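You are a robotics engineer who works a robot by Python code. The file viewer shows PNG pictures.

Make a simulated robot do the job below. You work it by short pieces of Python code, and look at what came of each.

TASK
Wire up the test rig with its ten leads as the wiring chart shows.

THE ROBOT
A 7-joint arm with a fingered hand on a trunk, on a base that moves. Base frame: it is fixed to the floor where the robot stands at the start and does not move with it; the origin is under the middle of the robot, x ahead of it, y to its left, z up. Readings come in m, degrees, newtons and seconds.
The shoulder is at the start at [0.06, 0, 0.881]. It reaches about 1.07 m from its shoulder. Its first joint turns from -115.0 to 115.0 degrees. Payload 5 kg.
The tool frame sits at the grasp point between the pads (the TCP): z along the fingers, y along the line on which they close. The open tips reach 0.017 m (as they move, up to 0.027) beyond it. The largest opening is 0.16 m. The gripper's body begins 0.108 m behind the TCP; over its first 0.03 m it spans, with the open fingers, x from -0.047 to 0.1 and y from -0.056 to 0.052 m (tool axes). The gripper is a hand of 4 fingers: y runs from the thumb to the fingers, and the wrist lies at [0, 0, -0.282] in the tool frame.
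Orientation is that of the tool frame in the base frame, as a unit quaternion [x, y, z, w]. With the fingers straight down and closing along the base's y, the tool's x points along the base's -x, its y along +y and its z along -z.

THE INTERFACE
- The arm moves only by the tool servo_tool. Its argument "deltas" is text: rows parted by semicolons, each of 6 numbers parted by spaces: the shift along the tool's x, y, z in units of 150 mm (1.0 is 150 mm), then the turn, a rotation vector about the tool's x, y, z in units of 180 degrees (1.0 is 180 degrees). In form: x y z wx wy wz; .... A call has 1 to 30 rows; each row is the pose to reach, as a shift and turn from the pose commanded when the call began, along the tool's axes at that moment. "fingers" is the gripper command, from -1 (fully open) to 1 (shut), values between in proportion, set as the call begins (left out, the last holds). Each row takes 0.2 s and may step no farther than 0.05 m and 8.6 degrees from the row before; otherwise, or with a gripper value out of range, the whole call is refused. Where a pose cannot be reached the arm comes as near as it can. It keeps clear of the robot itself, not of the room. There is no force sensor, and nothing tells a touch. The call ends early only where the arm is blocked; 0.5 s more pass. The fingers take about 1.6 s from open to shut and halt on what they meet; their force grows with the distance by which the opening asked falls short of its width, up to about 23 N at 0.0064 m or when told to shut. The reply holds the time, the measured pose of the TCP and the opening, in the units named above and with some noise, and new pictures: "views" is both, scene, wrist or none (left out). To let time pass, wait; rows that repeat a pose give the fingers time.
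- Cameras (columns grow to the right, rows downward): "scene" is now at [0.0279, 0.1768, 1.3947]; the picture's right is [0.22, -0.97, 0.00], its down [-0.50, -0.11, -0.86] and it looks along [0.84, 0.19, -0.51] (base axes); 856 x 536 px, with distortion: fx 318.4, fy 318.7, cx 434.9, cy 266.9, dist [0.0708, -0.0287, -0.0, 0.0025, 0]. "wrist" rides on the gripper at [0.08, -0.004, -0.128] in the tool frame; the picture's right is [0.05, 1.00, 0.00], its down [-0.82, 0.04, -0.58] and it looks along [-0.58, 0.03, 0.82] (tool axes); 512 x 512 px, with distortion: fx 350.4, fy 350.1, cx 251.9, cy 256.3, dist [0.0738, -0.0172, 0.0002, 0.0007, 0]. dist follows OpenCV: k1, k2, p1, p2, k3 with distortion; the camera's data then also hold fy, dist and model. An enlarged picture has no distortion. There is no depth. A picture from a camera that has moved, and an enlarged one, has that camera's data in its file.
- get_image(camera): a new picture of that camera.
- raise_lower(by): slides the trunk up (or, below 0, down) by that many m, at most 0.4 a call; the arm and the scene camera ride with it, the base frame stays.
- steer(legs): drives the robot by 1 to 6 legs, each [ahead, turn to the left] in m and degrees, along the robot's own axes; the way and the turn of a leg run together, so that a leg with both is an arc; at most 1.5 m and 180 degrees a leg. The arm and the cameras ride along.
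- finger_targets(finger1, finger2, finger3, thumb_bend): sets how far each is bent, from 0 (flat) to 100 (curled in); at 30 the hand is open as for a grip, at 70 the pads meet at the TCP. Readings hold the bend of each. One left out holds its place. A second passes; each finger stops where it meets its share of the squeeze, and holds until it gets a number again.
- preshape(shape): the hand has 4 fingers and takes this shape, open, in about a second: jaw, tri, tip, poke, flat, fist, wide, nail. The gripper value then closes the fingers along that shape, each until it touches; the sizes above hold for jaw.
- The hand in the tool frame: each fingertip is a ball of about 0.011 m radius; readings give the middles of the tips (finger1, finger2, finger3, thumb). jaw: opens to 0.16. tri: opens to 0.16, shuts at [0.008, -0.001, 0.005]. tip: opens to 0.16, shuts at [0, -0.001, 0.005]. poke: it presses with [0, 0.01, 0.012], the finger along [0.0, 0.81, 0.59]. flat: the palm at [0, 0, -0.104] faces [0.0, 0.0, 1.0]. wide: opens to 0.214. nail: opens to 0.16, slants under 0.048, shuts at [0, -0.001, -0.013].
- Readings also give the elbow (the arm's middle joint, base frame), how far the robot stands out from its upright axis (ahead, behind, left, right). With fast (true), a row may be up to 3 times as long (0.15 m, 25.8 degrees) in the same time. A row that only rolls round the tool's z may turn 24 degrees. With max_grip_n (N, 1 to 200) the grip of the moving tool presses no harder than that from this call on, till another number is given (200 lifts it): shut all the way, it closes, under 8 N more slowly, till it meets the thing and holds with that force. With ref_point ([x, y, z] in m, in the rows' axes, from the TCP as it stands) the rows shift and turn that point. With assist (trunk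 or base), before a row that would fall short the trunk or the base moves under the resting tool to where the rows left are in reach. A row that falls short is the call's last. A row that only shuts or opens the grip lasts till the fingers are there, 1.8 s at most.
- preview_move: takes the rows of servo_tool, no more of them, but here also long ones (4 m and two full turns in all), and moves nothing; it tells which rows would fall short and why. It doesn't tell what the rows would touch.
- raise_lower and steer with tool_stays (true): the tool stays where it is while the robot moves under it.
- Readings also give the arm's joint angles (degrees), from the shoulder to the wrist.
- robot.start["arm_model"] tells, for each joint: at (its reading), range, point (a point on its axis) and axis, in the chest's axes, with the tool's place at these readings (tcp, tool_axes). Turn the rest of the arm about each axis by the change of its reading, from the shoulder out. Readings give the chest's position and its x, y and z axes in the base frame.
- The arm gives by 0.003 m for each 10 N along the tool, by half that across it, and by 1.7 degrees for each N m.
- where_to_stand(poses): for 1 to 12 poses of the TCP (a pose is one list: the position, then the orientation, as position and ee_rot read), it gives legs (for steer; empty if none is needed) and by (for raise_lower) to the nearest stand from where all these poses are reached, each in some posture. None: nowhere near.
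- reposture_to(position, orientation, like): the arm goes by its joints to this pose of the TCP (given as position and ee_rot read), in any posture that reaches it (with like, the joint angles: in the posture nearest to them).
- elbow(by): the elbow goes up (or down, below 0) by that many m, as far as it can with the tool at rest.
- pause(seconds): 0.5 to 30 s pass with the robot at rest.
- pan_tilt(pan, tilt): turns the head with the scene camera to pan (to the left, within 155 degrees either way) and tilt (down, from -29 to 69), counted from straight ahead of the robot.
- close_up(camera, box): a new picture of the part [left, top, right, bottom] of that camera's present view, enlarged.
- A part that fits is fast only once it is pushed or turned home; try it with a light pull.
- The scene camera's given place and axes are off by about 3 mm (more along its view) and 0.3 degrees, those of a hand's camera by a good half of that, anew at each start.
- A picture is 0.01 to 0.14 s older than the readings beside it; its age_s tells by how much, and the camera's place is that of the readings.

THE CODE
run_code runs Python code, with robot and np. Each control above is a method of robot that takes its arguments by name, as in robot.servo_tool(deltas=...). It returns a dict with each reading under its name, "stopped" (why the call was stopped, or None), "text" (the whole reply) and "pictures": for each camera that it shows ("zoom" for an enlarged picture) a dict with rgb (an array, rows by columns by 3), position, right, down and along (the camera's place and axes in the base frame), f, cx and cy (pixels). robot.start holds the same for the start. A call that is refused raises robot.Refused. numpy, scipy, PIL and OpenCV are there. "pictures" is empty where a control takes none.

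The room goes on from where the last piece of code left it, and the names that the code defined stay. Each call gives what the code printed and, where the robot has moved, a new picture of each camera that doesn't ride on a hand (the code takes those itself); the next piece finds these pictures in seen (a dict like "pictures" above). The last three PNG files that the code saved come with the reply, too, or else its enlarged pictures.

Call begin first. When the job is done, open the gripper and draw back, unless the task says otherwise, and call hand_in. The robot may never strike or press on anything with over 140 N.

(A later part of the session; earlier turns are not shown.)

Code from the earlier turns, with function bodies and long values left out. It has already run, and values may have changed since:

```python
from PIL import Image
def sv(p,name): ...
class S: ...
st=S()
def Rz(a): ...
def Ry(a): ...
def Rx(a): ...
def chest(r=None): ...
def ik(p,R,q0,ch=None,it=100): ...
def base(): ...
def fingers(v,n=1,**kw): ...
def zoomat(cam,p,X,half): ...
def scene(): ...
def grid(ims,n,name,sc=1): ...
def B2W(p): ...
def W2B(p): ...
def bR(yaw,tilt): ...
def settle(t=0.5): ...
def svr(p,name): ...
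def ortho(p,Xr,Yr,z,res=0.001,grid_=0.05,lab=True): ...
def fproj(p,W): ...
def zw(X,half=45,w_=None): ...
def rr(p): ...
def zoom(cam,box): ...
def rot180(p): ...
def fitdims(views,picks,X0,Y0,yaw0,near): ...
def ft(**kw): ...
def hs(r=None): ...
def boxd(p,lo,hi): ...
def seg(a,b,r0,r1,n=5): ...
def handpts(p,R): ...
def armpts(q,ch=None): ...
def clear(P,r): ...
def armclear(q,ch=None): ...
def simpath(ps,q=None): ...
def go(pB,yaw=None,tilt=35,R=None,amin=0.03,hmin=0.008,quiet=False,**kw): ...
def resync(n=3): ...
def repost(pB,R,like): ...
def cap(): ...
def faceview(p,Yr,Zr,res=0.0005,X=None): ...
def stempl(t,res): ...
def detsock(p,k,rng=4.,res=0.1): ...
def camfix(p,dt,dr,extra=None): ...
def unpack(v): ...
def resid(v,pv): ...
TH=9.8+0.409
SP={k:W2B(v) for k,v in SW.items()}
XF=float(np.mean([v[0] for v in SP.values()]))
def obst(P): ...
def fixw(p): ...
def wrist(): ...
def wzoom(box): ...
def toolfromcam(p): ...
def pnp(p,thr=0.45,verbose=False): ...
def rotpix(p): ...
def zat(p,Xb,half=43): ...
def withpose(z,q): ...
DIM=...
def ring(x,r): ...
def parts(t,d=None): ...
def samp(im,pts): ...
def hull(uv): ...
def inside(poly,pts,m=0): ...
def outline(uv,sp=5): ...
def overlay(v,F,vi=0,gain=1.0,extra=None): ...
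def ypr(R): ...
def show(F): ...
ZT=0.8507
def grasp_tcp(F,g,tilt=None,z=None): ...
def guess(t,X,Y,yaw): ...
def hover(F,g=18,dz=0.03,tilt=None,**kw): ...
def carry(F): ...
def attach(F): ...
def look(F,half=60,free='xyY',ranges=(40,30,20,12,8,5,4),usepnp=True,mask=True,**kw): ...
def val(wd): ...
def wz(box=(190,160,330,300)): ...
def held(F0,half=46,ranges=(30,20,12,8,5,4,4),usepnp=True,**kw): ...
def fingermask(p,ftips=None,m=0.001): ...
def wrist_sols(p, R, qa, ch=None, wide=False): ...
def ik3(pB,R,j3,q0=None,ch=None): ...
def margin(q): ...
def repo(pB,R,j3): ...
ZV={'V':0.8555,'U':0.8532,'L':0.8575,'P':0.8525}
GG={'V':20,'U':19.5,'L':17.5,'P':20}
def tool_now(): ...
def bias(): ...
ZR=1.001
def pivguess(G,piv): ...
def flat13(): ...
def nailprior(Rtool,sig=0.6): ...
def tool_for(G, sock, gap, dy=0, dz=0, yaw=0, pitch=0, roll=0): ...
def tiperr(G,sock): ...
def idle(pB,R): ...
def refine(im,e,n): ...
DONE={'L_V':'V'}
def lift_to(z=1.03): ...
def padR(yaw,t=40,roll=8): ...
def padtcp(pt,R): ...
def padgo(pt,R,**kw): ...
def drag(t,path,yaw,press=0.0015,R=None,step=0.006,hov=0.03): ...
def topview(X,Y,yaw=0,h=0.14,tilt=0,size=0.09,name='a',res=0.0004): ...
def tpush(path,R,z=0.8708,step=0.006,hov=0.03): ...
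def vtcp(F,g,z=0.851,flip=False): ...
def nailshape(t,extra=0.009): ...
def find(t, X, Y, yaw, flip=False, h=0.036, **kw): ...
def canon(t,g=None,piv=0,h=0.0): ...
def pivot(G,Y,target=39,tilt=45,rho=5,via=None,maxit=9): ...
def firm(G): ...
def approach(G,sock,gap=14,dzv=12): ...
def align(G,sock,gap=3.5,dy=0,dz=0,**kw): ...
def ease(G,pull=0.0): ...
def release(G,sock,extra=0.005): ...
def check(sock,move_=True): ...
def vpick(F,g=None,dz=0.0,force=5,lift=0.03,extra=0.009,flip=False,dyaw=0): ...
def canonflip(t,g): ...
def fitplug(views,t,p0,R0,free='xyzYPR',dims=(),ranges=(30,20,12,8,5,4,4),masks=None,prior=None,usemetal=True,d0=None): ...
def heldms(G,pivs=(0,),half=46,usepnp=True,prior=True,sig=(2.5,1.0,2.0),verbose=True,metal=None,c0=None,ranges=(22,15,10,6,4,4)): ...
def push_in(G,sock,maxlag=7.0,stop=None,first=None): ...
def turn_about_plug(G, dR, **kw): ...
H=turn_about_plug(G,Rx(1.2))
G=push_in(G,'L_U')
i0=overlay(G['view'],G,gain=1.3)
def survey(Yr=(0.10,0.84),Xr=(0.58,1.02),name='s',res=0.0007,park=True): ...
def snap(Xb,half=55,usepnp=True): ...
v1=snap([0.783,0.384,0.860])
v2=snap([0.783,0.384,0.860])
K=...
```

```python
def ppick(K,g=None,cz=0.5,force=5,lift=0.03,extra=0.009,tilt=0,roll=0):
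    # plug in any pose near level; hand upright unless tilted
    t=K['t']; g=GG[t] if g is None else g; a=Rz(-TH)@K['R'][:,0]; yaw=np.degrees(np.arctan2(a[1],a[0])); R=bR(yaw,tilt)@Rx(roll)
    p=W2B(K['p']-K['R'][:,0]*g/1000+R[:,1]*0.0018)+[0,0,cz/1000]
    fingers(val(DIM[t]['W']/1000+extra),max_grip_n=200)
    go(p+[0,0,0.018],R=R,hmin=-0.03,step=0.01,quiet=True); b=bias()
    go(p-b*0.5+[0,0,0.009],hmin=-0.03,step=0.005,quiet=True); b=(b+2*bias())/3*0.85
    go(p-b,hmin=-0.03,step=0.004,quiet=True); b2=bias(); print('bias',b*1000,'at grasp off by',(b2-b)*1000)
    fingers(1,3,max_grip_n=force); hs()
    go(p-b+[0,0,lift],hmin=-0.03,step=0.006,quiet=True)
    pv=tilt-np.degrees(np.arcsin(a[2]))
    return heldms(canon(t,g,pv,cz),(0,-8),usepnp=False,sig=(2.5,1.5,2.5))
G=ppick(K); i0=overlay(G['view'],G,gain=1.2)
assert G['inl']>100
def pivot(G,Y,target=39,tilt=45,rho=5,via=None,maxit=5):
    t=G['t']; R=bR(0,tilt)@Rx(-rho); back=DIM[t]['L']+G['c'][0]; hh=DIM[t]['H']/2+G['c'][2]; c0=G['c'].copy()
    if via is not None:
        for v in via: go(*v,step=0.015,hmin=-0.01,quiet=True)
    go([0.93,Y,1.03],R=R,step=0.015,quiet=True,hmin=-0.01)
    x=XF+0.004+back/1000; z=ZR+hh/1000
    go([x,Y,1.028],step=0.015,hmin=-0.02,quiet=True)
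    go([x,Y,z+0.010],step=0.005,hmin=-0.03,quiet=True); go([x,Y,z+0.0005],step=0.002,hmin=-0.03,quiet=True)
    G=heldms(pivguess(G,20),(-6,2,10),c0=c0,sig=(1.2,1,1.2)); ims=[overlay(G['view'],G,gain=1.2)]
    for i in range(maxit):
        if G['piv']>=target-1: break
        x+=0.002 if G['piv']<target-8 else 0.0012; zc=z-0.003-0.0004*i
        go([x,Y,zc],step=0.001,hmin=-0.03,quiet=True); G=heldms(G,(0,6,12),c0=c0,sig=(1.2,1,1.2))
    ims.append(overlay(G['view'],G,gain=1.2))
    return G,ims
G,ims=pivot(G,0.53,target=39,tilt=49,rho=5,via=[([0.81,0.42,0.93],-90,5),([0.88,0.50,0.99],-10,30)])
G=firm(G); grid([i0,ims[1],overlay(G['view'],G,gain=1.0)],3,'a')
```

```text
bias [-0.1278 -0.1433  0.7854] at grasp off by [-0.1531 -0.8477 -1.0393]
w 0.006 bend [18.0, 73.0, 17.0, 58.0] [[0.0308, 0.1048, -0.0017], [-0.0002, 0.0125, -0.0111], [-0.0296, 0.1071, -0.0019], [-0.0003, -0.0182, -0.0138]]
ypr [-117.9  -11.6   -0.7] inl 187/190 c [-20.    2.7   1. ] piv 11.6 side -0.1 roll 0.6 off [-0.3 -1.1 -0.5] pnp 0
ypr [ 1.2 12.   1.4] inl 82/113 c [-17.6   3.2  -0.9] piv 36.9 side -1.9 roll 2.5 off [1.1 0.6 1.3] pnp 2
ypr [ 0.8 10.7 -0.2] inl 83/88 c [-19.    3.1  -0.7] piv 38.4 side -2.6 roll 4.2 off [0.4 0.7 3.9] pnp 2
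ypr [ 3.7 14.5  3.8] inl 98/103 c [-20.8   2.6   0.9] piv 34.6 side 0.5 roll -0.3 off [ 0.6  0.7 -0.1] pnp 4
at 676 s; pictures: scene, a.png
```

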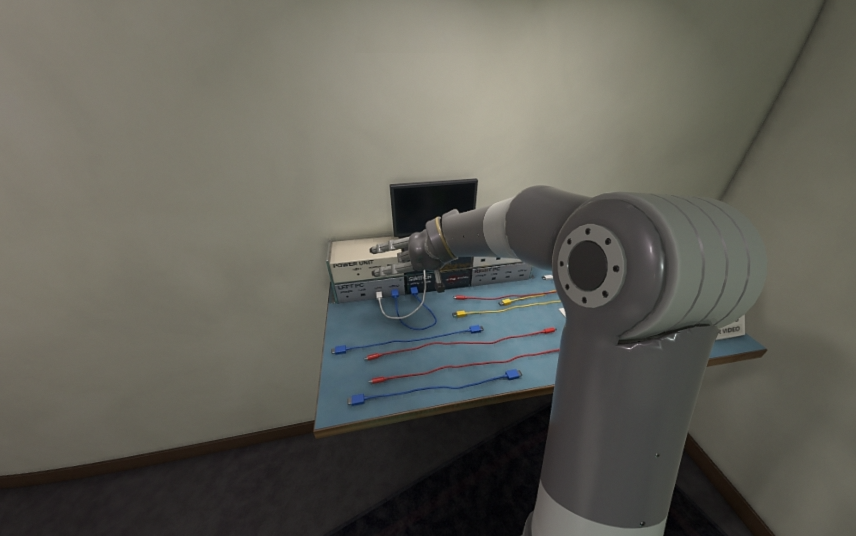

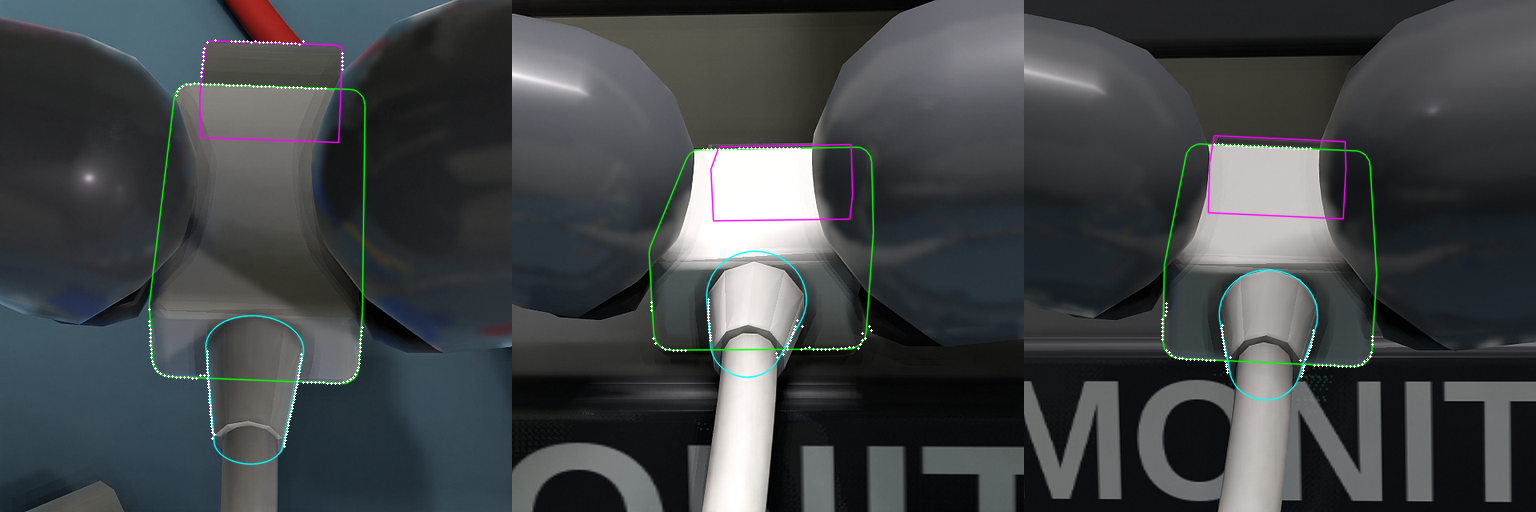

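```python
def approach(G,sock,gap=14,dzv=14):
    p,R=tool_for(G,sock,-9); print(idle(p,R)); c0=G['c'].copy()
    p,R=tool_for(G,sock,30,dz=dzv); cur=W2B(st.cp)
    if SP[sock][2]<0.9: go([min(p[0],0.925),p[1],0.95],R=R,step=0.015,hmin=-0.01,quiet=True)
    go(p,R=R,step=0.012,hmin=-0.015,quiet=True)
    p,R=tool_for(G,sock,gap); go(p,R=R,step=0.008,hmin=-0.03,quiet=True)
    G=heldms(G,(0,-3,3),c0=c0,sig=(1,1,1)); print('tip',tiperr(G,sock),'q',np.round(st.r['joint angles'])); return G
def align(G,sock,gap=4.,dy=0,dz=0,**kw):
    c0=G['c'].copy()
    p,R=tool_for(G,sock,gap,dy,dz,**kw); go(p-np.clip(G['off'],-1.5,1.5)/1000*0.7,R=R,step=0.004,hmin=-0.03,quiet=True)
    for i in range(3):
        G=heldms(G,c0=c0,sig=(0.7,0.7,0.7),ranges=(12,8,6,4,4)); e=tiperr(G,sock)-[0,dy,dz]; print('  tip',np.round(e,2))
        if (abs(e[1])<0.3 and abs(e[2])<0.3) or i==2: break
        go(W2B(st.cp)-np.array([0,e[1],e[2]])/1000*0.8,hmin=-0.03,quiet=True)
    return G
def finish(G,sock,gain=1.5):
    i0=overlay(G['view'],G,gain=gain)
    if G['res']=='home':
        release(G,sock); K=check(sock); grid([i0,np.clip(K['view']['rgb']*gain,0,255).astype(np.uint8),rr(K['w'])],3,'a')
    else: hs(); grid([i0,rr(G['w'])],2,'a')
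G=approach(G,'S_LU'); sv({'rgb':np.hstack([overlay(G['view'],G,gain=1.3),rr(G['w'])])},'b')
assert G['inl']>90 and np.abs(tiperr(G,'S_LU')[1:]).max()<3
G=align(G,'S_LU',yaw=0.7,roll=0.8); G=push_in(G,'S_LU'); finish(G,'S_LU',1.3)
```

```text
finger3 to face -6.3 mm, finger1 over bench 10.9 mm
ypr [-0.2  0.4  0.1] inl 102/103 c [-21.2   2.6   1.1] piv 34.2 side 0.5 roll -0.6 off [ 1. -0.  0.] pnp 3
tip [-12.612   -0.1418   0.0113] q [ 17.  28.  22. 104. -43.  21. -62.]
ypr [ 0.8 -0.2  0.4] inl 106/106 c [-21.    2.7   1. ] piv 34.3 side 0.4 roll -0.4 off [-0.6  0.1 -0.7] pnp 3
  tip [-5.52  0.17 -0.69]
ypr [ 0.7 -0.1  0.6] inl 103/106 c [-21.    2.7   1. ] piv 34.3 side 0.4 roll -0.5 off [ 0.1  0.4 -0.4] pnp 3
  tip [-4.88  0.24  0.21]
  cmd 0.5 tip [ 0.3 -0.6  0.3] ypr [0.6 0.1 0.5] c [-20.9   2.7   0.9] piv 34.0 inl 109/109 off [-0.1 -0.4 -0.5]
  cmd 2.5 tip [ 1.6 -0.3  0.2] ypr [0.7 0.3 0.5] c [-20.9   2.7   0.9] piv 33.9 inl 110/110 off [-0.7 -0.1 -0.6]
  cmd 4.5 tip [ 2.5 -0.1  0.2] ypr [0.7 0.4 0.5] c [-21.    2.6   0.9] piv 33.7 inl 108/108 off [-2.   0.  -0.8]
  cmd 6.5 tip [3.9 0.1 0.3] ypr [0.8 0.4 0.6] c [-21.    2.6   0.9] piv 33.6 inl 108/109 off [-2.5  0.2 -0.7]
  cmd 8.5 tip [4.6 0.  0.2] ypr [ 0.7 -0.1  0.5] c [-20.9   2.6   0.9] piv 34.2 inl 107/107 off [-3.7  0.2 -0.5]
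  cmd 10.5 tip [6.3 0.2 0.3] ypr [ 1.  -0.7  0.5] c [-20.9   2.7   1. ] piv 34.7 inl 105/105 off [-4.1  0.1 -0.1]
  cmd 12.5 tip [7.7 0.2 0.2] ypr [ 1.5 -1.   0.8] c [-20.9   2.6   1. ] piv 35.1 inl 105/105 off [-4.7 -0.1  0.1]
  cmd 14.5 tip [9.2 0.3 0.1] ypr [ 1.  -0.7  0.5] c [-20.9   2.6   1. ] piv 34.7 inl 106/106 off [-5.1  0.2 -0.2]
  cmd 16.5 tip [9.2 0.3 0.1] ypr [ 1.  -0.7  0.4] c [-20.8   2.6   0.9] piv 34.7 inl 106/106 off [-7.   0.2 -0.2]
home
after light pull [9.2 0.3 0.2] [ 0.8  0.4 -0.1]
w 0.0226 bend [2.0, 70.0, 0.0, 55.0] [[0.0299, 0.1249, -0.0156], [-0.0002, 0.0225, -0.012], [-0.03, 0.1238, -0.0152], [-0.0007, -0.0226, -0.0143]]
U front [0.9941 0.5081 0.8745] yaw,pitchup,roll [ 0.3 -0.7 -0.6] med 0.09 inl 165/166
S_LU front vs face mm [ 0.8  0.2 -0.4]
at 704 s; pictures: scene, b.png, a.png
```

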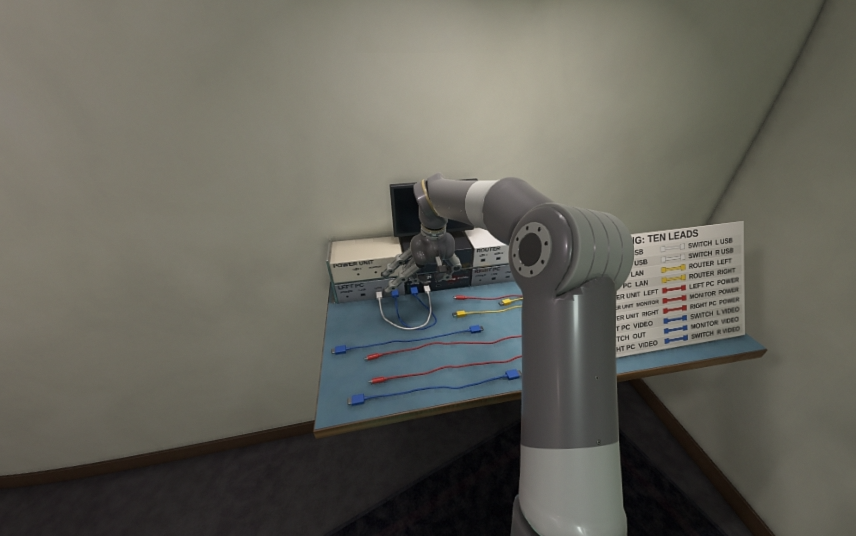

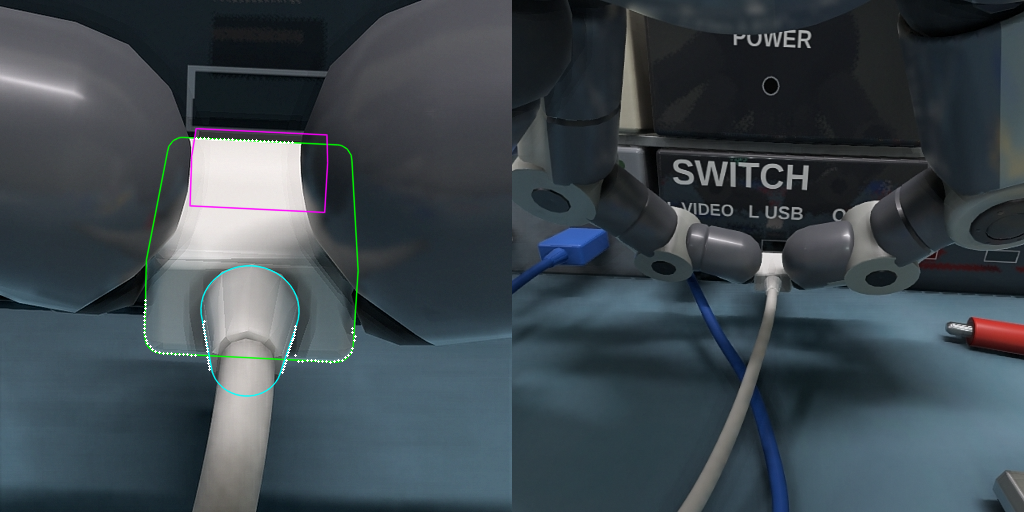

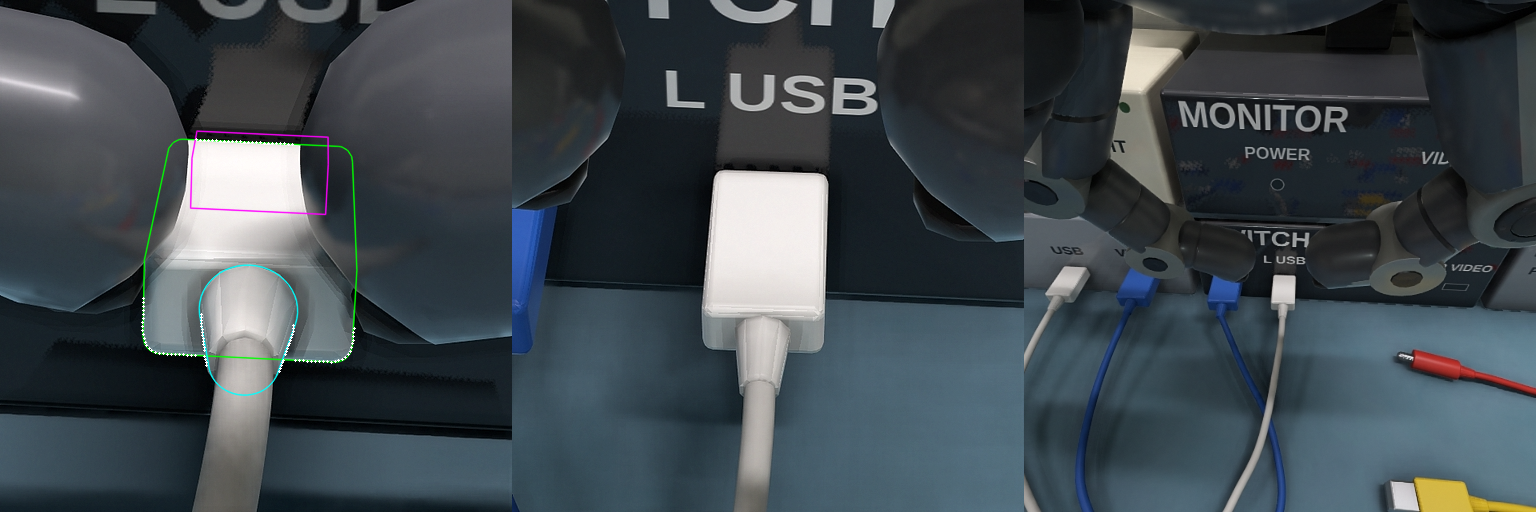

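```python
DONE['S_LU']='U'
lift_to(0.97); nailshape('V')
F=find('V',0.805,0.404,-90); assert F['inl']>180
G=vpick(F); i0=overlay(G['view'],G,gain=1.3); assert G['inl']>150
G,ims=pivot(G,0.53,target=38,tilt=48,rho=4,via=[([0.82,0.44,0.94],-60,5),([0.88,0.50,0.99],0,30)])
G=firm(G); grid([i0,ims[1],overlay(G['view'],G,gain=1.2)],3,'a')
```

```text
V front [0.8049 0.39   0.8562] yaw,pitchup,roll [-89.8  -0.    0. ] med 0.31 inl 271/272
bias [-0.5252 -0.5878  0.0162] at grasp off by [ 0.1764 -0.7698 -0.845 ]
w 0.0109 bend [16.0, 73.0, 16.0, 57.0] [[0.0296, 0.108, -0.0022], [0.0, 0.0153, -0.0117], [-0.0302, 0.1084, -0.0021], [0.0011, -0.02, -0.0136]]
ypr [-90.    0.6   0.4] inl 243/255 c [-19.3   2.8   0.7] piv -0.8 side 0.1 roll -0.4 off [ 0.3 -1.7  0.9] pnp 0
ypr [ 0.3 18.1 -0.1] inl 152/153 c [-22.2   2.8   1.2] piv 30.1 side -1.8 roll 3.8 off [1.2 0.8 1.7] pnp 2
ypr [ 0.3 17.7 -0.3] inl 151/152 c [-22.3   2.7   0.7] piv 30.7 side -1.9 roll 3.8 off [0.1 0.7 4.6] pnp 2
ypr [ 0.2 17.5 -0.3] inl 153/155 c [-22.3   2.8   0.6] piv 30.8 side -1.9 roll 3.8 off [-0.8  0.8  4.9] pnp 2
ypr [ 0.4 16.2 -0.2] inl 150/152 c [-22.    2.6   0.2] piv 32.1 side -1.8 roll 3.7 off [-1.3  0.6  4.9] pnp 2
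ypr [ 0.6 13.  -0.1] inl 139/143 c [-21.8   2.7   0.2] piv 35.4 side -1.9 roll 3.5 off [-1.3  0.8  5.1] pnp 2
ypr [ 0.3 10.7  0.1] inl 128/153 c [-21.9   2.7   1. ] piv 37.7 side -2.4 roll 3.2 off [-2.1  0.9  5.6] pnp 2
ypr [ 0.5 10.6  0. ] inl 136/142 c [-22.8   2.3   1.4] piv 37.4 side -1.9 roll 3.1 off [ 0.5  0.4 -0.1] pnp 4
at 742 s; pictures: scene, a.png
```

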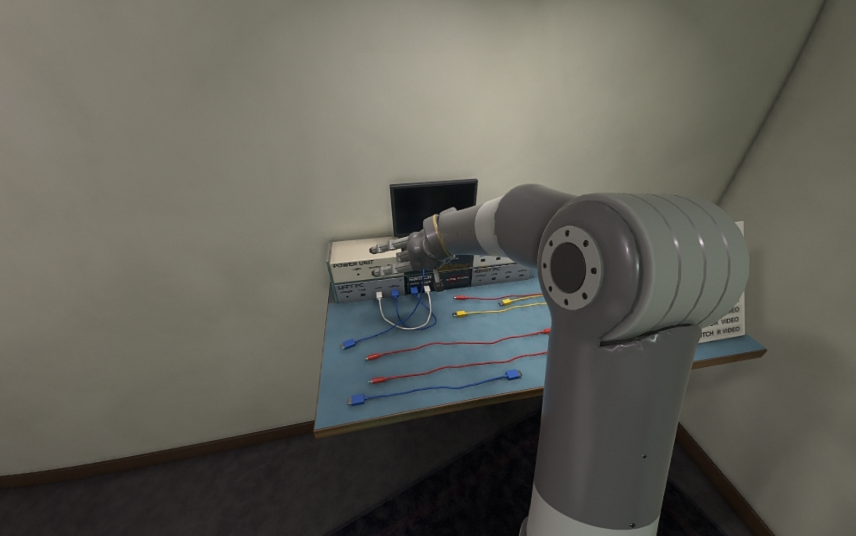

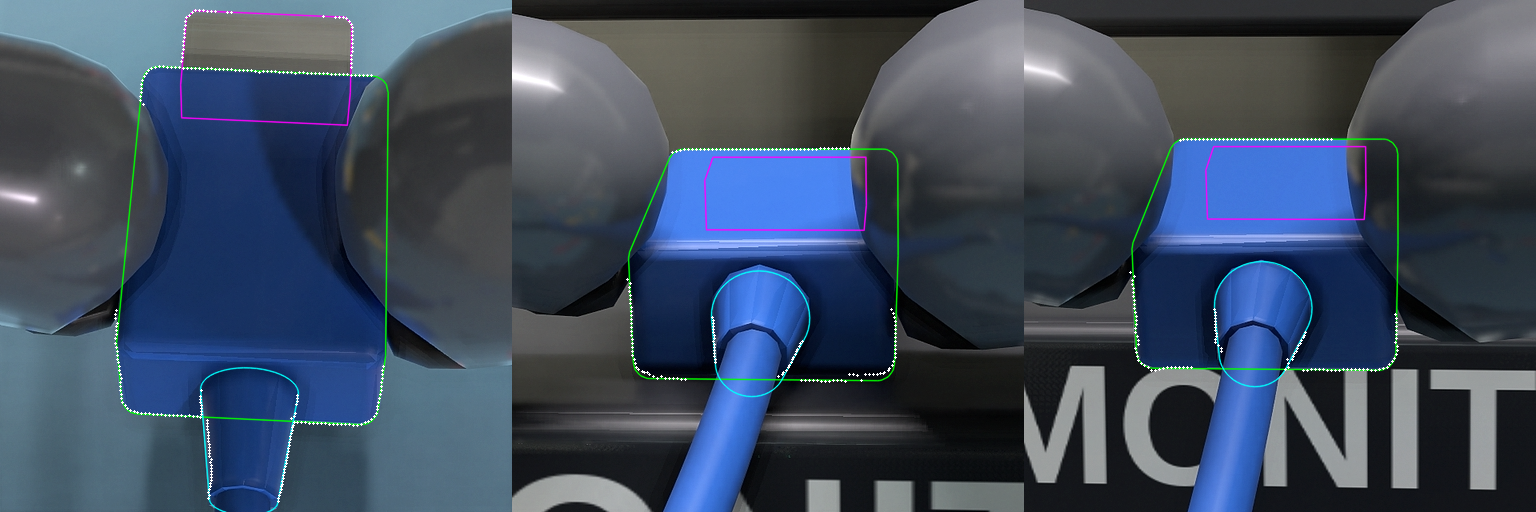

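```python
def insert(G,sock,gain=1.5,minl=90,**kw):
    G=approach(G,sock); st.G=G
    if not(G['inl']>minl and np.abs(tiperr(G,sock)[1:]).max()<3.5):
        grid([overlay(G['view'],G,gain=gain),rr(G['w'])],2,'a'); print('CHECK'); return G
    G=align(G,sock,**kw); st.G=G; G=push_in(G,sock); st.G=G; finish(G,sock,gain)
    if G['res']=='home': DONE[sock]=G['t']
    return G
G=insert(G,'S_O')
```

```text
finger3 to face 3.0 mm, finger1 over bench 16.4 mm
ypr [ 0.  -0.5 -0.3] inl 135/142 c [-21.4   2.4   0.8] piv 38.2 side -1.9 roll 3.3 off [ 0.2 -0.1  0.1] pnp 3
tip [-15.1844  -0.1522   0.5031] q [ 28.  28.  27. 107. -25.  13. -82.]
ypr [0.1 0.3 0.4] inl 143/143 c [-21.1   2.4   0.8] piv 37.9 side -1.9 roll 3.1 off [ 0.4  0.1 -0.4] pnp 2
  tip [-4.01  0.22 -0.3 ]
ypr [0.  0.4 0.4] inl 143/143 c [-21.1   2.4   0.8] piv 37.9 side -2.0 roll 3.1 off [ 0.2  0.3 -0.7] pnp 2
  tip [-4.21  0.23 -0.34]
ypr [0.  0.3 0.3] inl 142/143 c [-21.2   2.4   0.8] piv 37.9 side -1.9 roll 3.2 off [0.3 0.6 0. ] pnp 2
  tip [-4.07  0.28  0.6 ]
  cmd 0.5 tip [ 0.1 -0.3  0.2] ypr [0.1 0.1 0.6] c [-21.1   2.4   0.9] piv 38.2 inl 139/141 off [-0.  -0.1 -0.2]
  cmd 2.5 tip [ 1.4 -0.4  0.3] ypr [0.2 0.3 0.7] c [-21.1   2.4   0.9] piv 37.9 inl 144/146 off [-0.8 -0.3 -0.2]
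  cmd 4.5 tip [ 2.1 -0.2  0.3] ypr [0.6 0.5 0.7] c [-21.    2.3   0.8] piv 37.7 inl 146/146 off [-2.  -0.3 -0.4]
  cmd 6.5 tip [3.4 0.  0.3] ypr [ 0.5 -0.   0.9] c [-21.    2.3   0.8] piv 38.1 inl 142/144 off [-2.6 -0.1 -0.1]
  cmd 8.5 tip [ 4.5 -0.   0.3] ypr [ 0.7 -0.3  1.1] c [-20.9   2.3   0.8] piv 38.3 inl 141/144 off [-3.5 -0.3  0. ]
  cmd 10.5 tip [7.  0.1 0.2] ypr [ 0.7 -0.7  1.3] c [-20.8   2.3   1. ] piv 38.8 inl 141/144 off [-2.8 -0.2  0.5]
  cmd 12.5 tip [ 8.7 -0.1  0.2] ypr [ 0.2 -0.6  1.1] c [-20.8   2.3   1. ] piv 38.6 inl 142/144 off [-3.1 -0.1  0.4]
  cmd 14.5 tip [ 8.8 -0.1  0.2] ypr [-0.1 -0.5  1.1] c [-20.8   2.2   1. ] piv 38.5 inl 140/143 off [-4.9  0.   0.3]
home
after light pull [ 8.8 -0.2  0.2] [ 0.6 -0.1  0.4]
w 0.0227 bend [1.0, 70.0, 1.0, 54.0] [[0.0299, 0.1248, -0.015], [0.0001, 0.0222, -0.0101], [-0.0299, 0.1257, -0.0158], [-0.0002, -0.0254, -0.0138]]
V front [0.9943 0.4679 0.8742] yaw,pitchup,roll [-0.1 -1.1  0.8] med 0.20 inl 189/189
S_O front vs face mm [ 1.   0.1 -0.6]
at 768 s; pictures: scene, a.png
```

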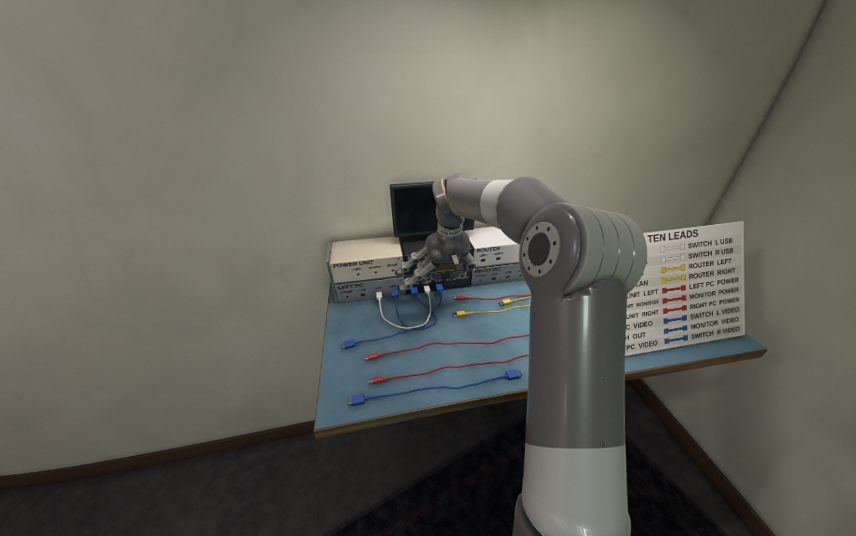

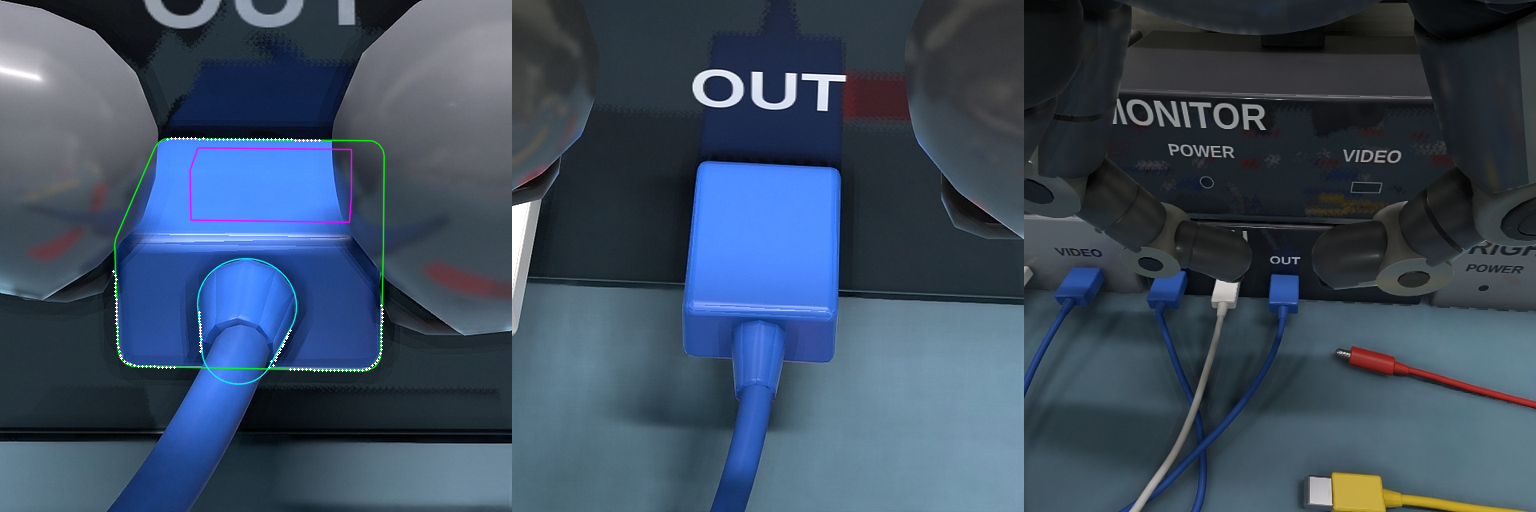

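```python
GG['L']=18; ZV['L']=0.858
for yaw in (55,62,70):
    for j3 in (20,45,65):
        q=ik3([0.872,0.42,0.858],bR(yaw,0),j3); print(yaw,j3,q.round(0),round(margin(q),1),armclear(q))
for yaw in (35,45,55):
    for j3 in (0,25,45):
        q=ik3([0.895,0.275,0.858],bR(yaw,0),j3); print(yaw,j3,q.round(0),round(margin(q),1),armclear(q))
```

```text
55 20 [  22.   36.   20.   83.  -34.   74. -164.] 7.5 ('rig', 0.11)
55 45 [  37.   43.   45.   83.  -54.   79. -155.] 17.4 ('rig', 0.114)
55 65 [  46.   53.   65.   83.  -75.   89. -149.] 23.4 ('rig', 0.117)
62 20 [  22.   36.   20.   83.  -34.   74. -171.] 0.5 ('rig', 0.11)
62 45 [  37.   43.   45.   83.  -54.   79. -162.] 10.4 ('rig', 0.114)
62 65 [  46.   53.   65.   83.  -75.   89. -156.] 16.4 ('rig', 0.117)
70 20 [  22.   36.   20.   83.  -34.   74. -179.] -7.5 ('rig', 0.11)
70 45 [  37.   43.   45.   83.  -54.   79. -170.] 2.4 ('rig', 0.114)
70 65 [  46.   53.   65.   83.  -74.   89. -164.] 8.4 ('rig', 0.117)
35 0 [  20.   44.    0.   68.  -23.   81. -168.] 4.2 ('chart', 0.087)
35 25 [  34.   46.   25.   68.  -43.   83. -158.] 14.0 ('chart', 0.086)
35 45 [  44.   51.   45.   68.  -61.   88. -152.] 20.4 ('chart', 0.086)
45 0 [  20.   44.    0.   68.  -23.   81. -178.] -5.8 ('chart', 0.087)
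45 25 [  34.   46.   25.   68.  -43.   83. -168.] 4.0 ('chart', 0.086)
45 45 [  44.   51.   45.   68.  -61.   88. -162.] 10.4 ('chart', 0.086)
55 0 [ 20.  44.   0.  68. -23.  81. 172.] -0.2 ('chart', 0.087)
55 25 [  34.   46.   25.   68.  -43.   83. -178.] -6.0 ('chart', 0.086)
55 45 [  44.   51.   45.   68.  -61.   88. -172.] 0.4 ('chart', 0.086)
at 768 s; pictures: none, as the robot has not moved
```

```python
def find(t,X,Y,yaw,hyaw=None,h=0.036,**kw):
    # X,Y: middle of the plug's body; hyaw: the hand's heading
    hyaw=yaw if hyaw is None else hyaw
    a=Rz(yaw)@np.array([DIM[t]['L']/2000,0,0]); F=guess(t,X+a[0],Y+a[1],yaw)
    p=np.array([X,Y,ZT+h])+Rz(hyaw)@np.array([0.001,0.002,0]); cur=W2B(st.cp)
    if np.linalg.norm((cur-p)[:2])>0.03: go([p[0],p[1],max(cur[2],0.93)] if cur[2]<0.96 else [p[0],p[1],0.94],hyaw,0,quiet=True,hmin=-0.005)
    go(p,hyaw,0,hmin=-0.015,quiet=True)
    F=look(F,62,ranges=(50,35,25,15,10,6,4),**kw); return F
def vpick(F,g=None,dz=0.0,force=5,lift=0.03,extra=0.009,hyaw=None):
    t=F['t']; g=GG[t] if g is None else g
    a=Rz(-TH)@F['R'][:,0]; yaw=np.degrees(np.arctan2(a[1],a[0])); hyaw=yaw if hyaw is None else hyaw; th=np.radians(abs((yaw-hyaw+180)%360-180))
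    p=W2B(F['p'])-Rz(yaw)@np.array([g/1000,0,0])+Rz(hyaw)@np.array([0,0.0018,0]); p[2]=ZV[t]+dz
    fingers(val(DIM[t]['W']/1000/np.cos(th)+0.02*(1/np.cos(th)-1)+extra),max_grip_n=200)
    go(p+[0,0,0.017],hyaw,0,hmin=-0.03,step=0.01,quiet=True); b=bias()
    go(p-b*0.5+[0,0,0.008],hmin=-0.03,step=0.005,quiet=True); b=(b+2*bias())/3*0.85
    go(p-b,hmin=-0.03,step=0.004,quiet=True); b2=bias(); print('bias',b*1000,'at grasp off by',(b2-b)*1000)
    fingers(1,3,max_grip_n=force); hs()
    go(p-b+[0,0,lift],hmin=-0.03,step=0.006,quiet=True)
    return heldms(canon(t,g),usepnp=False,sig=(2.5,1.5,2.5))
lift_to(0.98); nailshape('L')
repo([0.84,0.43,0.99],bR(50,0),62)
F=find('L',0.870,0.426,91,hyaw=66); assert F['inl']>180
G=vpick(F,hyaw=66); grid([overlay(F['view'],F),overlay(G['view'],G,gain=1.2),rr(G['w'])],3,'a')
```

```text
target [  47.   37.   62.   80.  -62.   98. -155.] 16.998131206415707 ('mon', 0.162)
path clear 0.15 0.058
at [0.8402 0.4298 0.9903] q [  48.   38.   63.   81.  -63.   98. -154.] (array([ 0.212 , -0.1732,  0.3   ]), array([ 0.1566, -0.0417,  0.0482]))
L front [0.8704 0.442  0.8572] yaw,pitchup,roll [89.6 -0.   0. ] med 0.44 inl 212/217
bias [-0.9151 -0.3489 -0.2179] at grasp off by [-1.2835  0.0867  0.9753]
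w 0.0069 bend [15.0, 74.0, 14.0, 58.0] [[0.03, 0.1103, -0.0041], [-0.0003, 0.0118, -0.0125], [-0.0299, 0.11, -0.0041], [-0.0001, -0.019, -0.0139]]
ypr [65.9 -1.2 -1.9] inl 203/204 c [-16.5   3.5   0.9] piv 1.0 side -0.0 roll 2.0 off [-1.7 -1.8  0.5] pnp 0
at 782 s; pictures: scene, a.png
```

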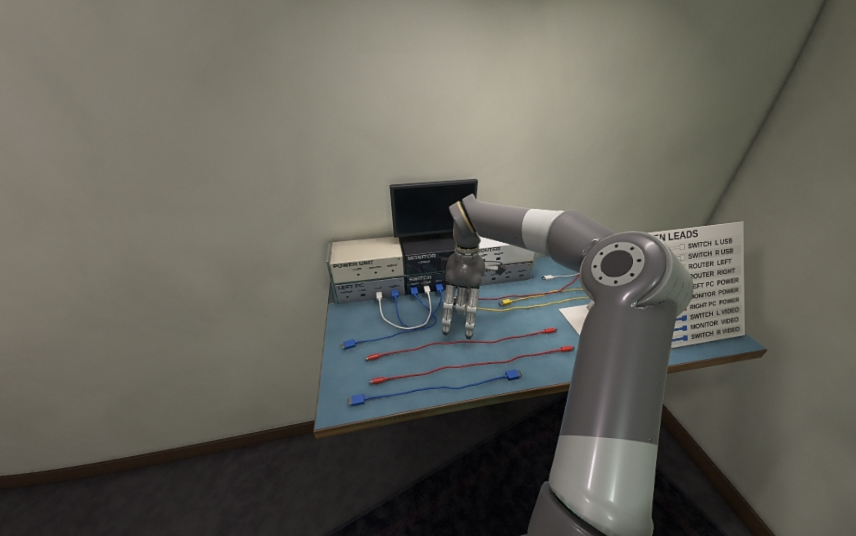

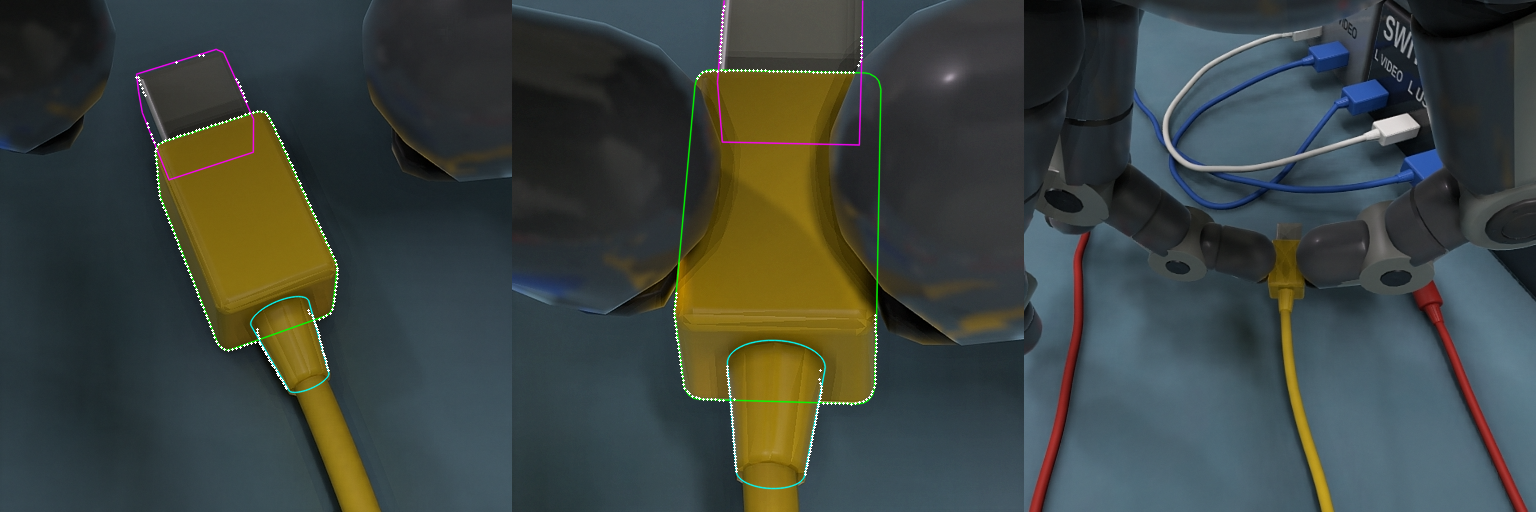

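```python
go([0.85,0.52,0.915],66,0,step=0.012,quiet=True)
go([0.83,0.72,0.915],66,0,step=0.012,quiet=True)
go([0.70,0.82,0.915],66,0,step=0.012,quiet=True)
G=heldms(G,usepnp=False); s=scene()
G,ims=pivot(G,0.68,target=35,tilt=46,rho=3,via=[([0.80,0.74,0.96],30,10),([0.88,0.69,1.0],0,30)])
G=firm(G); grid([ims[0],ims[1],overlay(G['view'],G,gain=1.2)],3,'a')
```

```text
ypr [66.  -0.7 -2. ] inl 201/202 c [-16.7   3.5   1.1] piv 0.6 side 0.1 roll 2.0 off [-1.6 -0.2  0.4] pnp 0
ypr [ 0.4 23.5  0.5] inl 164/174 c [-19.    3.4   1.1] piv 22.7 side -0.8 roll 2.1 off [0.9 0.4 1.4] pnp 3
ypr [ 0.3 23.6 -0.2] inl 171/171 c [-19.7   3.3   1.1] piv 22.7 side -0.9 roll 2.8 off [-0.9  0.5  4.4] pnp 3
ypr [ 1.  23.3 -0. ] inl 167/169 c [-19.7   3.7  -1.8] piv 22.9 side -0.4 roll 2.6 off [-0.2  1.   2. ] pnp 3
ypr [ 1.4 22.8 -0.1] inl 174/177 c [-19.8   3.8  -1.8] piv 23.4 side -0.2 roll 2.5 off [-1.2  1.2  2.3] pnp 3
ypr [ 1.7 21.6 -0. ] inl 166/172 c [-19.9   3.8  -1.7] piv 24.5 side -0.3 roll 2.4 off [-2.   1.2  2.6] pnp 3
ypr [ 2.2 20.9  0. ] inl 164/170 c [-20.    3.7  -1.7] piv 25.3 side -0.3 roll 2.3 off [-2.9  1.2  3. ] pnp 3
ypr [ 1.  19.5  0.1] inl 110/118 c [-18.8   3.3  -1.9] piv 26.4 side -0.5 roll 2.3 off [0.9 1.  0.1] pnp 5
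at 816 s; pictures: scene, a.png
```

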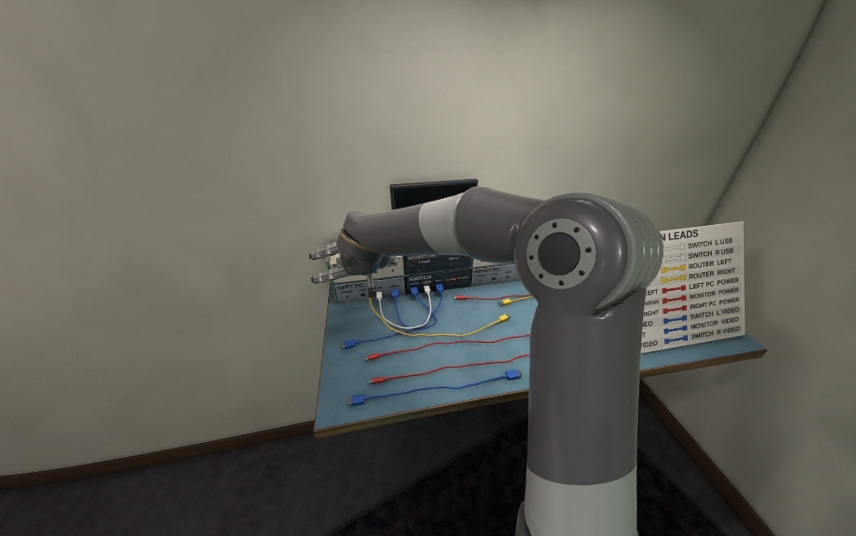

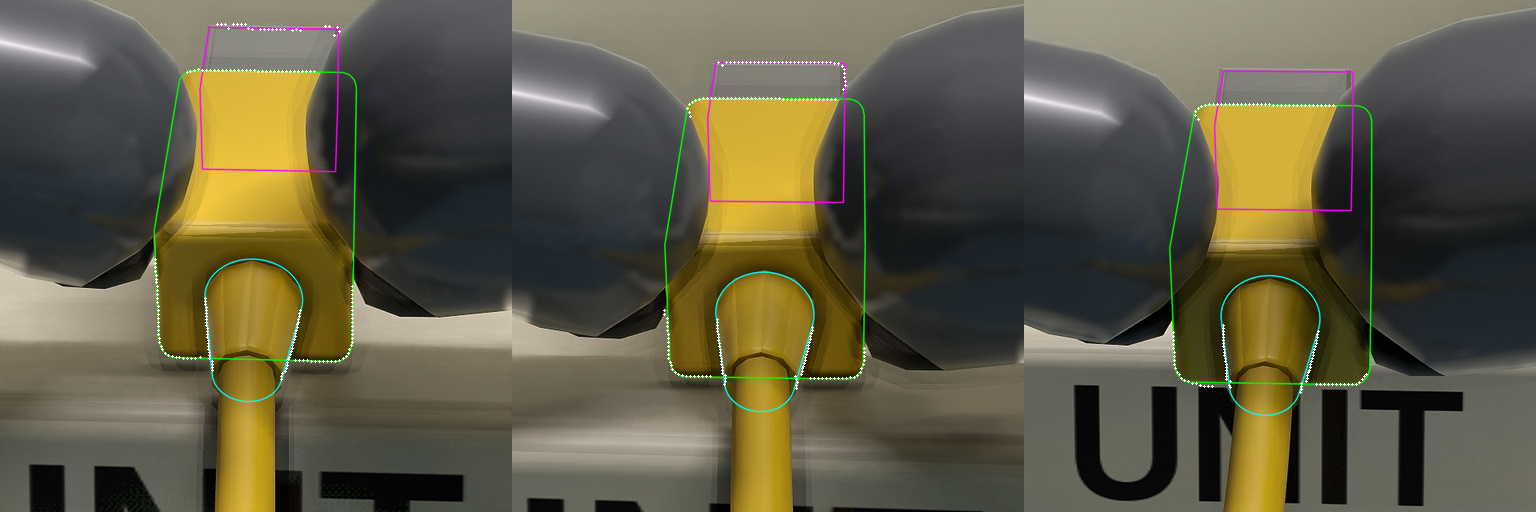

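```python
def place(G,X,Y,yaw,extra=0.009,back=0.03):
    # X,Y: where the middle of the body goes
    t=G['t']; Rp=Rz(TH+yaw)
    if t=='P':
        l=np.array([0,1.,0]); a=G['tR'][:,0]; l=l-a*(l@a); l/=np.linalg.norm(l); l*=np.sign(l@G['tR'][:,1]) or 1; tR=np.array([a,l,np.cross(a,l)]).T
    else: tR=G['tR']
    R=Rp@tR.T; front=B2W([X,Y,ZT+DIM[t]['H']/2000+0.0006])+Rp[:,0]*DIM[t]['L']/2000; p=W2B(front-R@G['tp'])
    go(p+[0,0,0.06],R=R,step=0.015,hmin=-0.01,quiet=True); go(p+[0,0,0.012],step=0.012,hmin=-0.03,quiet=True); b=bias()*0.7
    go(p-b,step=0.004,hmin=-0.03,quiet=True)
    fingers(val(DIM[t]['W']/1000+extra),max_grip_n=200)
    go(p+[0,0,back],step=0.008,hmin=-0.03,quiet=True)
    return dict(t=t,p=front-[0,0,0.0006],R=Rp,d=DIM[t])
F=place(G,0.905,0.76,0)
go(W2B(st.cp),0,33,hmin=-0.03,quiet=True)
F=look(F,55); assert F['inl']>120
G=ppick(F,g=18,cz=1.5,tilt=33,roll=2,force=200); flat13()
G=heldms(G,(0,-4)); grid([overlay(F['view'],F),overlay(G['view'],G,gain=1.2),rr(G['w'])],3,'a')
```

```text
L front [0.9197 0.7608 0.8572] yaw,pitchup,roll [ 1.7 -0.   0. ] med 0.59 inl 136/173
bias [ 0.3336 -0.2019 -0.1765] at grasp off by [-0.5625  0.5505  0.7339]
w 0.0058 bend [15.0, 73.0, 15.0, 59.0] [[0.03, 0.1088, -0.0031], [-0.0005, 0.0131, -0.012], [-0.0298, 0.1093, -0.003], [0.0004, -0.0175, -0.0148]]
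ypr [3.3 0.2 3.1] inl 129/130 c [-19.4   2.2   1.4] piv 32.6 side 2.8 roll -4.7 off [-1.8 -0.8 -1.3] pnp 0
ypr [3.3 0.2 3.1] inl 129/130 c [-19.4   2.2   1.4] piv 32.6 side 2.8 roll -4.6 off [-1.4  0.8 -0.6] pnp 1
at 838 s; pictures: scene, a.png
```

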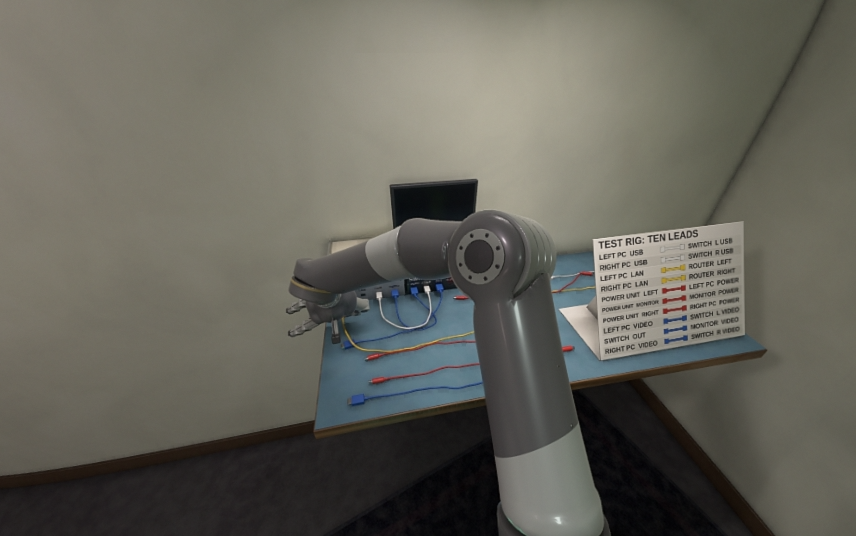

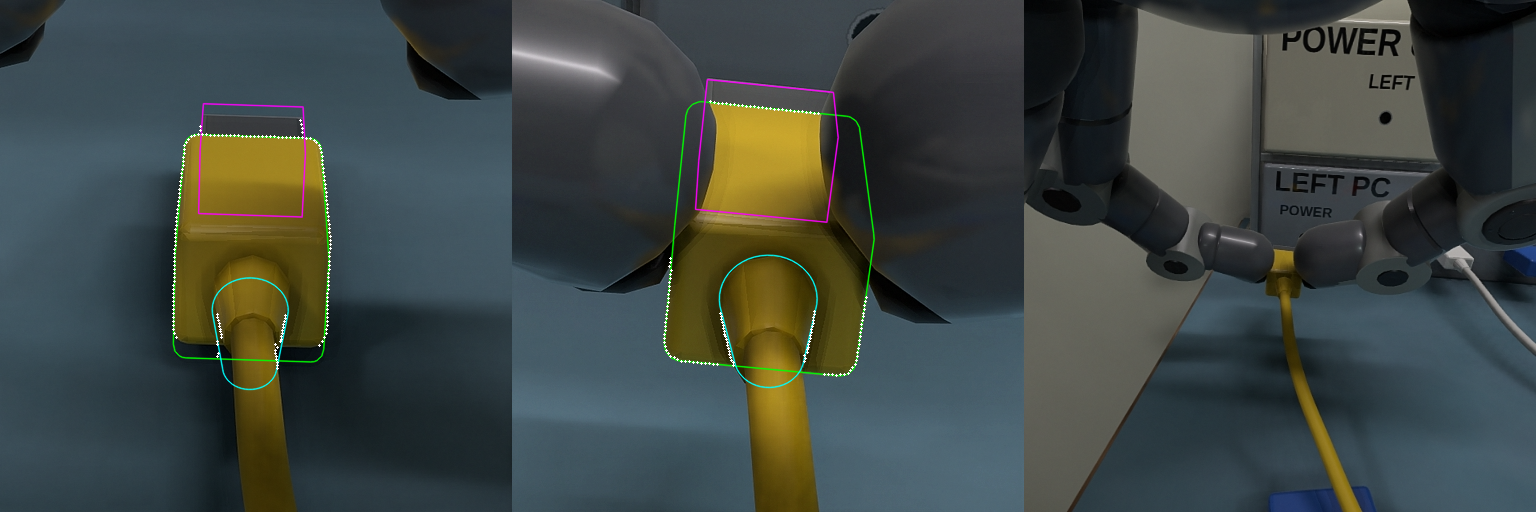

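```python
def approach(G,sock,gap=14,dzv=14):
    p,R=tool_for(G,sock,-9); print(idle(p,R)); c0=G['c'].copy()
    p,R=tool_for(G,sock,30,dz=dzv); cur=W2B(st.cp)
    if SP[sock][2]<0.9 and cur[2]>0.95: go([min(p[0],0.925),p[1],0.95],R=R,step=0.015,hmin=-0.01,quiet=True)
    go(p,R=R,step=0.012,hmin=-0.015,quiet=True)
    p,R=tool_for(G,sock,gap); go(p,R=R,step=0.008,hmin=-0.03,quiet=True)
    G=heldms(G,(0,-3,3),c0=c0,sig=(1,1,1)); print('tip',tiperr(G,sock),'q',np.round(st.r['joint angles'])); return G
G=insert(G,'L_L',gain=1.3)
```

```text
finger3 to face -9.7 mm, finger1 over bench -0.1 mm
ypr [-0.3  0.  -0.3] inl 129/131 c [-19.1   2.2   1.3] piv 32.6 side 2.6 roll -4.3 off [-0.2  1.  -0.7] pnp 3
tip [-14.5371   0.9412  -0.5783] q [  8.  40.  44.  93. -84.  54. -34.]
ypr [ 0.4 -0.3  0.3] inl 129/129 c [-18.4   2.1   0.9] piv 32.9 side 2.8 roll -4.4 off [ 0.3  1.  -0.5] pnp 2
  tip [-4.19  0.54  0.18]
ypr [ 0.5 -0.3  0.3] inl 129/129 c [-18.4   2.1   0.9] piv 32.9 side 2.8 roll -4.4 off [-0.2  0.6 -0.6] pnp 2
  tip [-4.74 -0.28 -0.04]
  cmd 0.5 tip [ 0.1 -0.4  0.2] ypr [ 0.2 -0.6  0.1] c [-17.9   2.1   0.6] piv 33.2 inl 128/130 off [-0.   0.6 -0.4]
  cmd 2.5 tip [ 1.5 -0.2  0.1] ypr [ 0.2 -0.6  0. ] c [-17.8   2.1   0.6] piv 33.2 inl 128/130 off [-0.6  0.8 -0.6]
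  cmd 4.5 tip [ 2.9 -0.   0.1] ypr [ 0.3 -1.   0.1] c [-17.6   2.    0.6] piv 33.5 inl 127/129 off [-1.   0.9 -0.4]
  cmd 6.5 tip [5.5 0.1 0.1] ypr [ 0.6 -0.9  0.6] c [-17.9   2.1   0.8] piv 33.6 inl 128/128 off [-0.8  0.9 -0.2]
  cmd 8.5 tip [ 6.4 -0.   0.1] ypr [ 0.4 -1.   0.5] c [-17.9   2.1   0.8] piv 33.5 inl 129/129 off [-1.9  0.8 -0.3]
  cmd 10.5 tip [6.3 0.1 0.1] ypr [ 0.6 -0.8  0.6] c [-17.4   2.1   1.1] piv 33.4 inl 132/132 off [-3.3  0.9 -0.1]
  cmd 12.5 tip [ 5.7  0.2 -9. ] ypr [  0.8 -14.6   1.4] c [-15.8   2.5   3.2] piv 47.2 inl 55/59 off [-2.7  1.2 -0.3]
  cmd 14.5 tip [ 8.9 -0.6 -7.7] ypr [  0.9 -10.1   1.7] c [-14.1   2.6   4.6] piv 42.7 inl 94/98 off [-0.3  0.5  0. ]
slip
w 0.1297 bend [1.0, 74.0, 0.0, 58.0] [[0.0304, 0.1242, -0.0142], [-0.0001, 0.0116, -0.0118], [-0.0297, 0.1261, -0.0159], [-0.0003, -0.018, -0.013]]
at 854 s; pictures: scene, a.png
```

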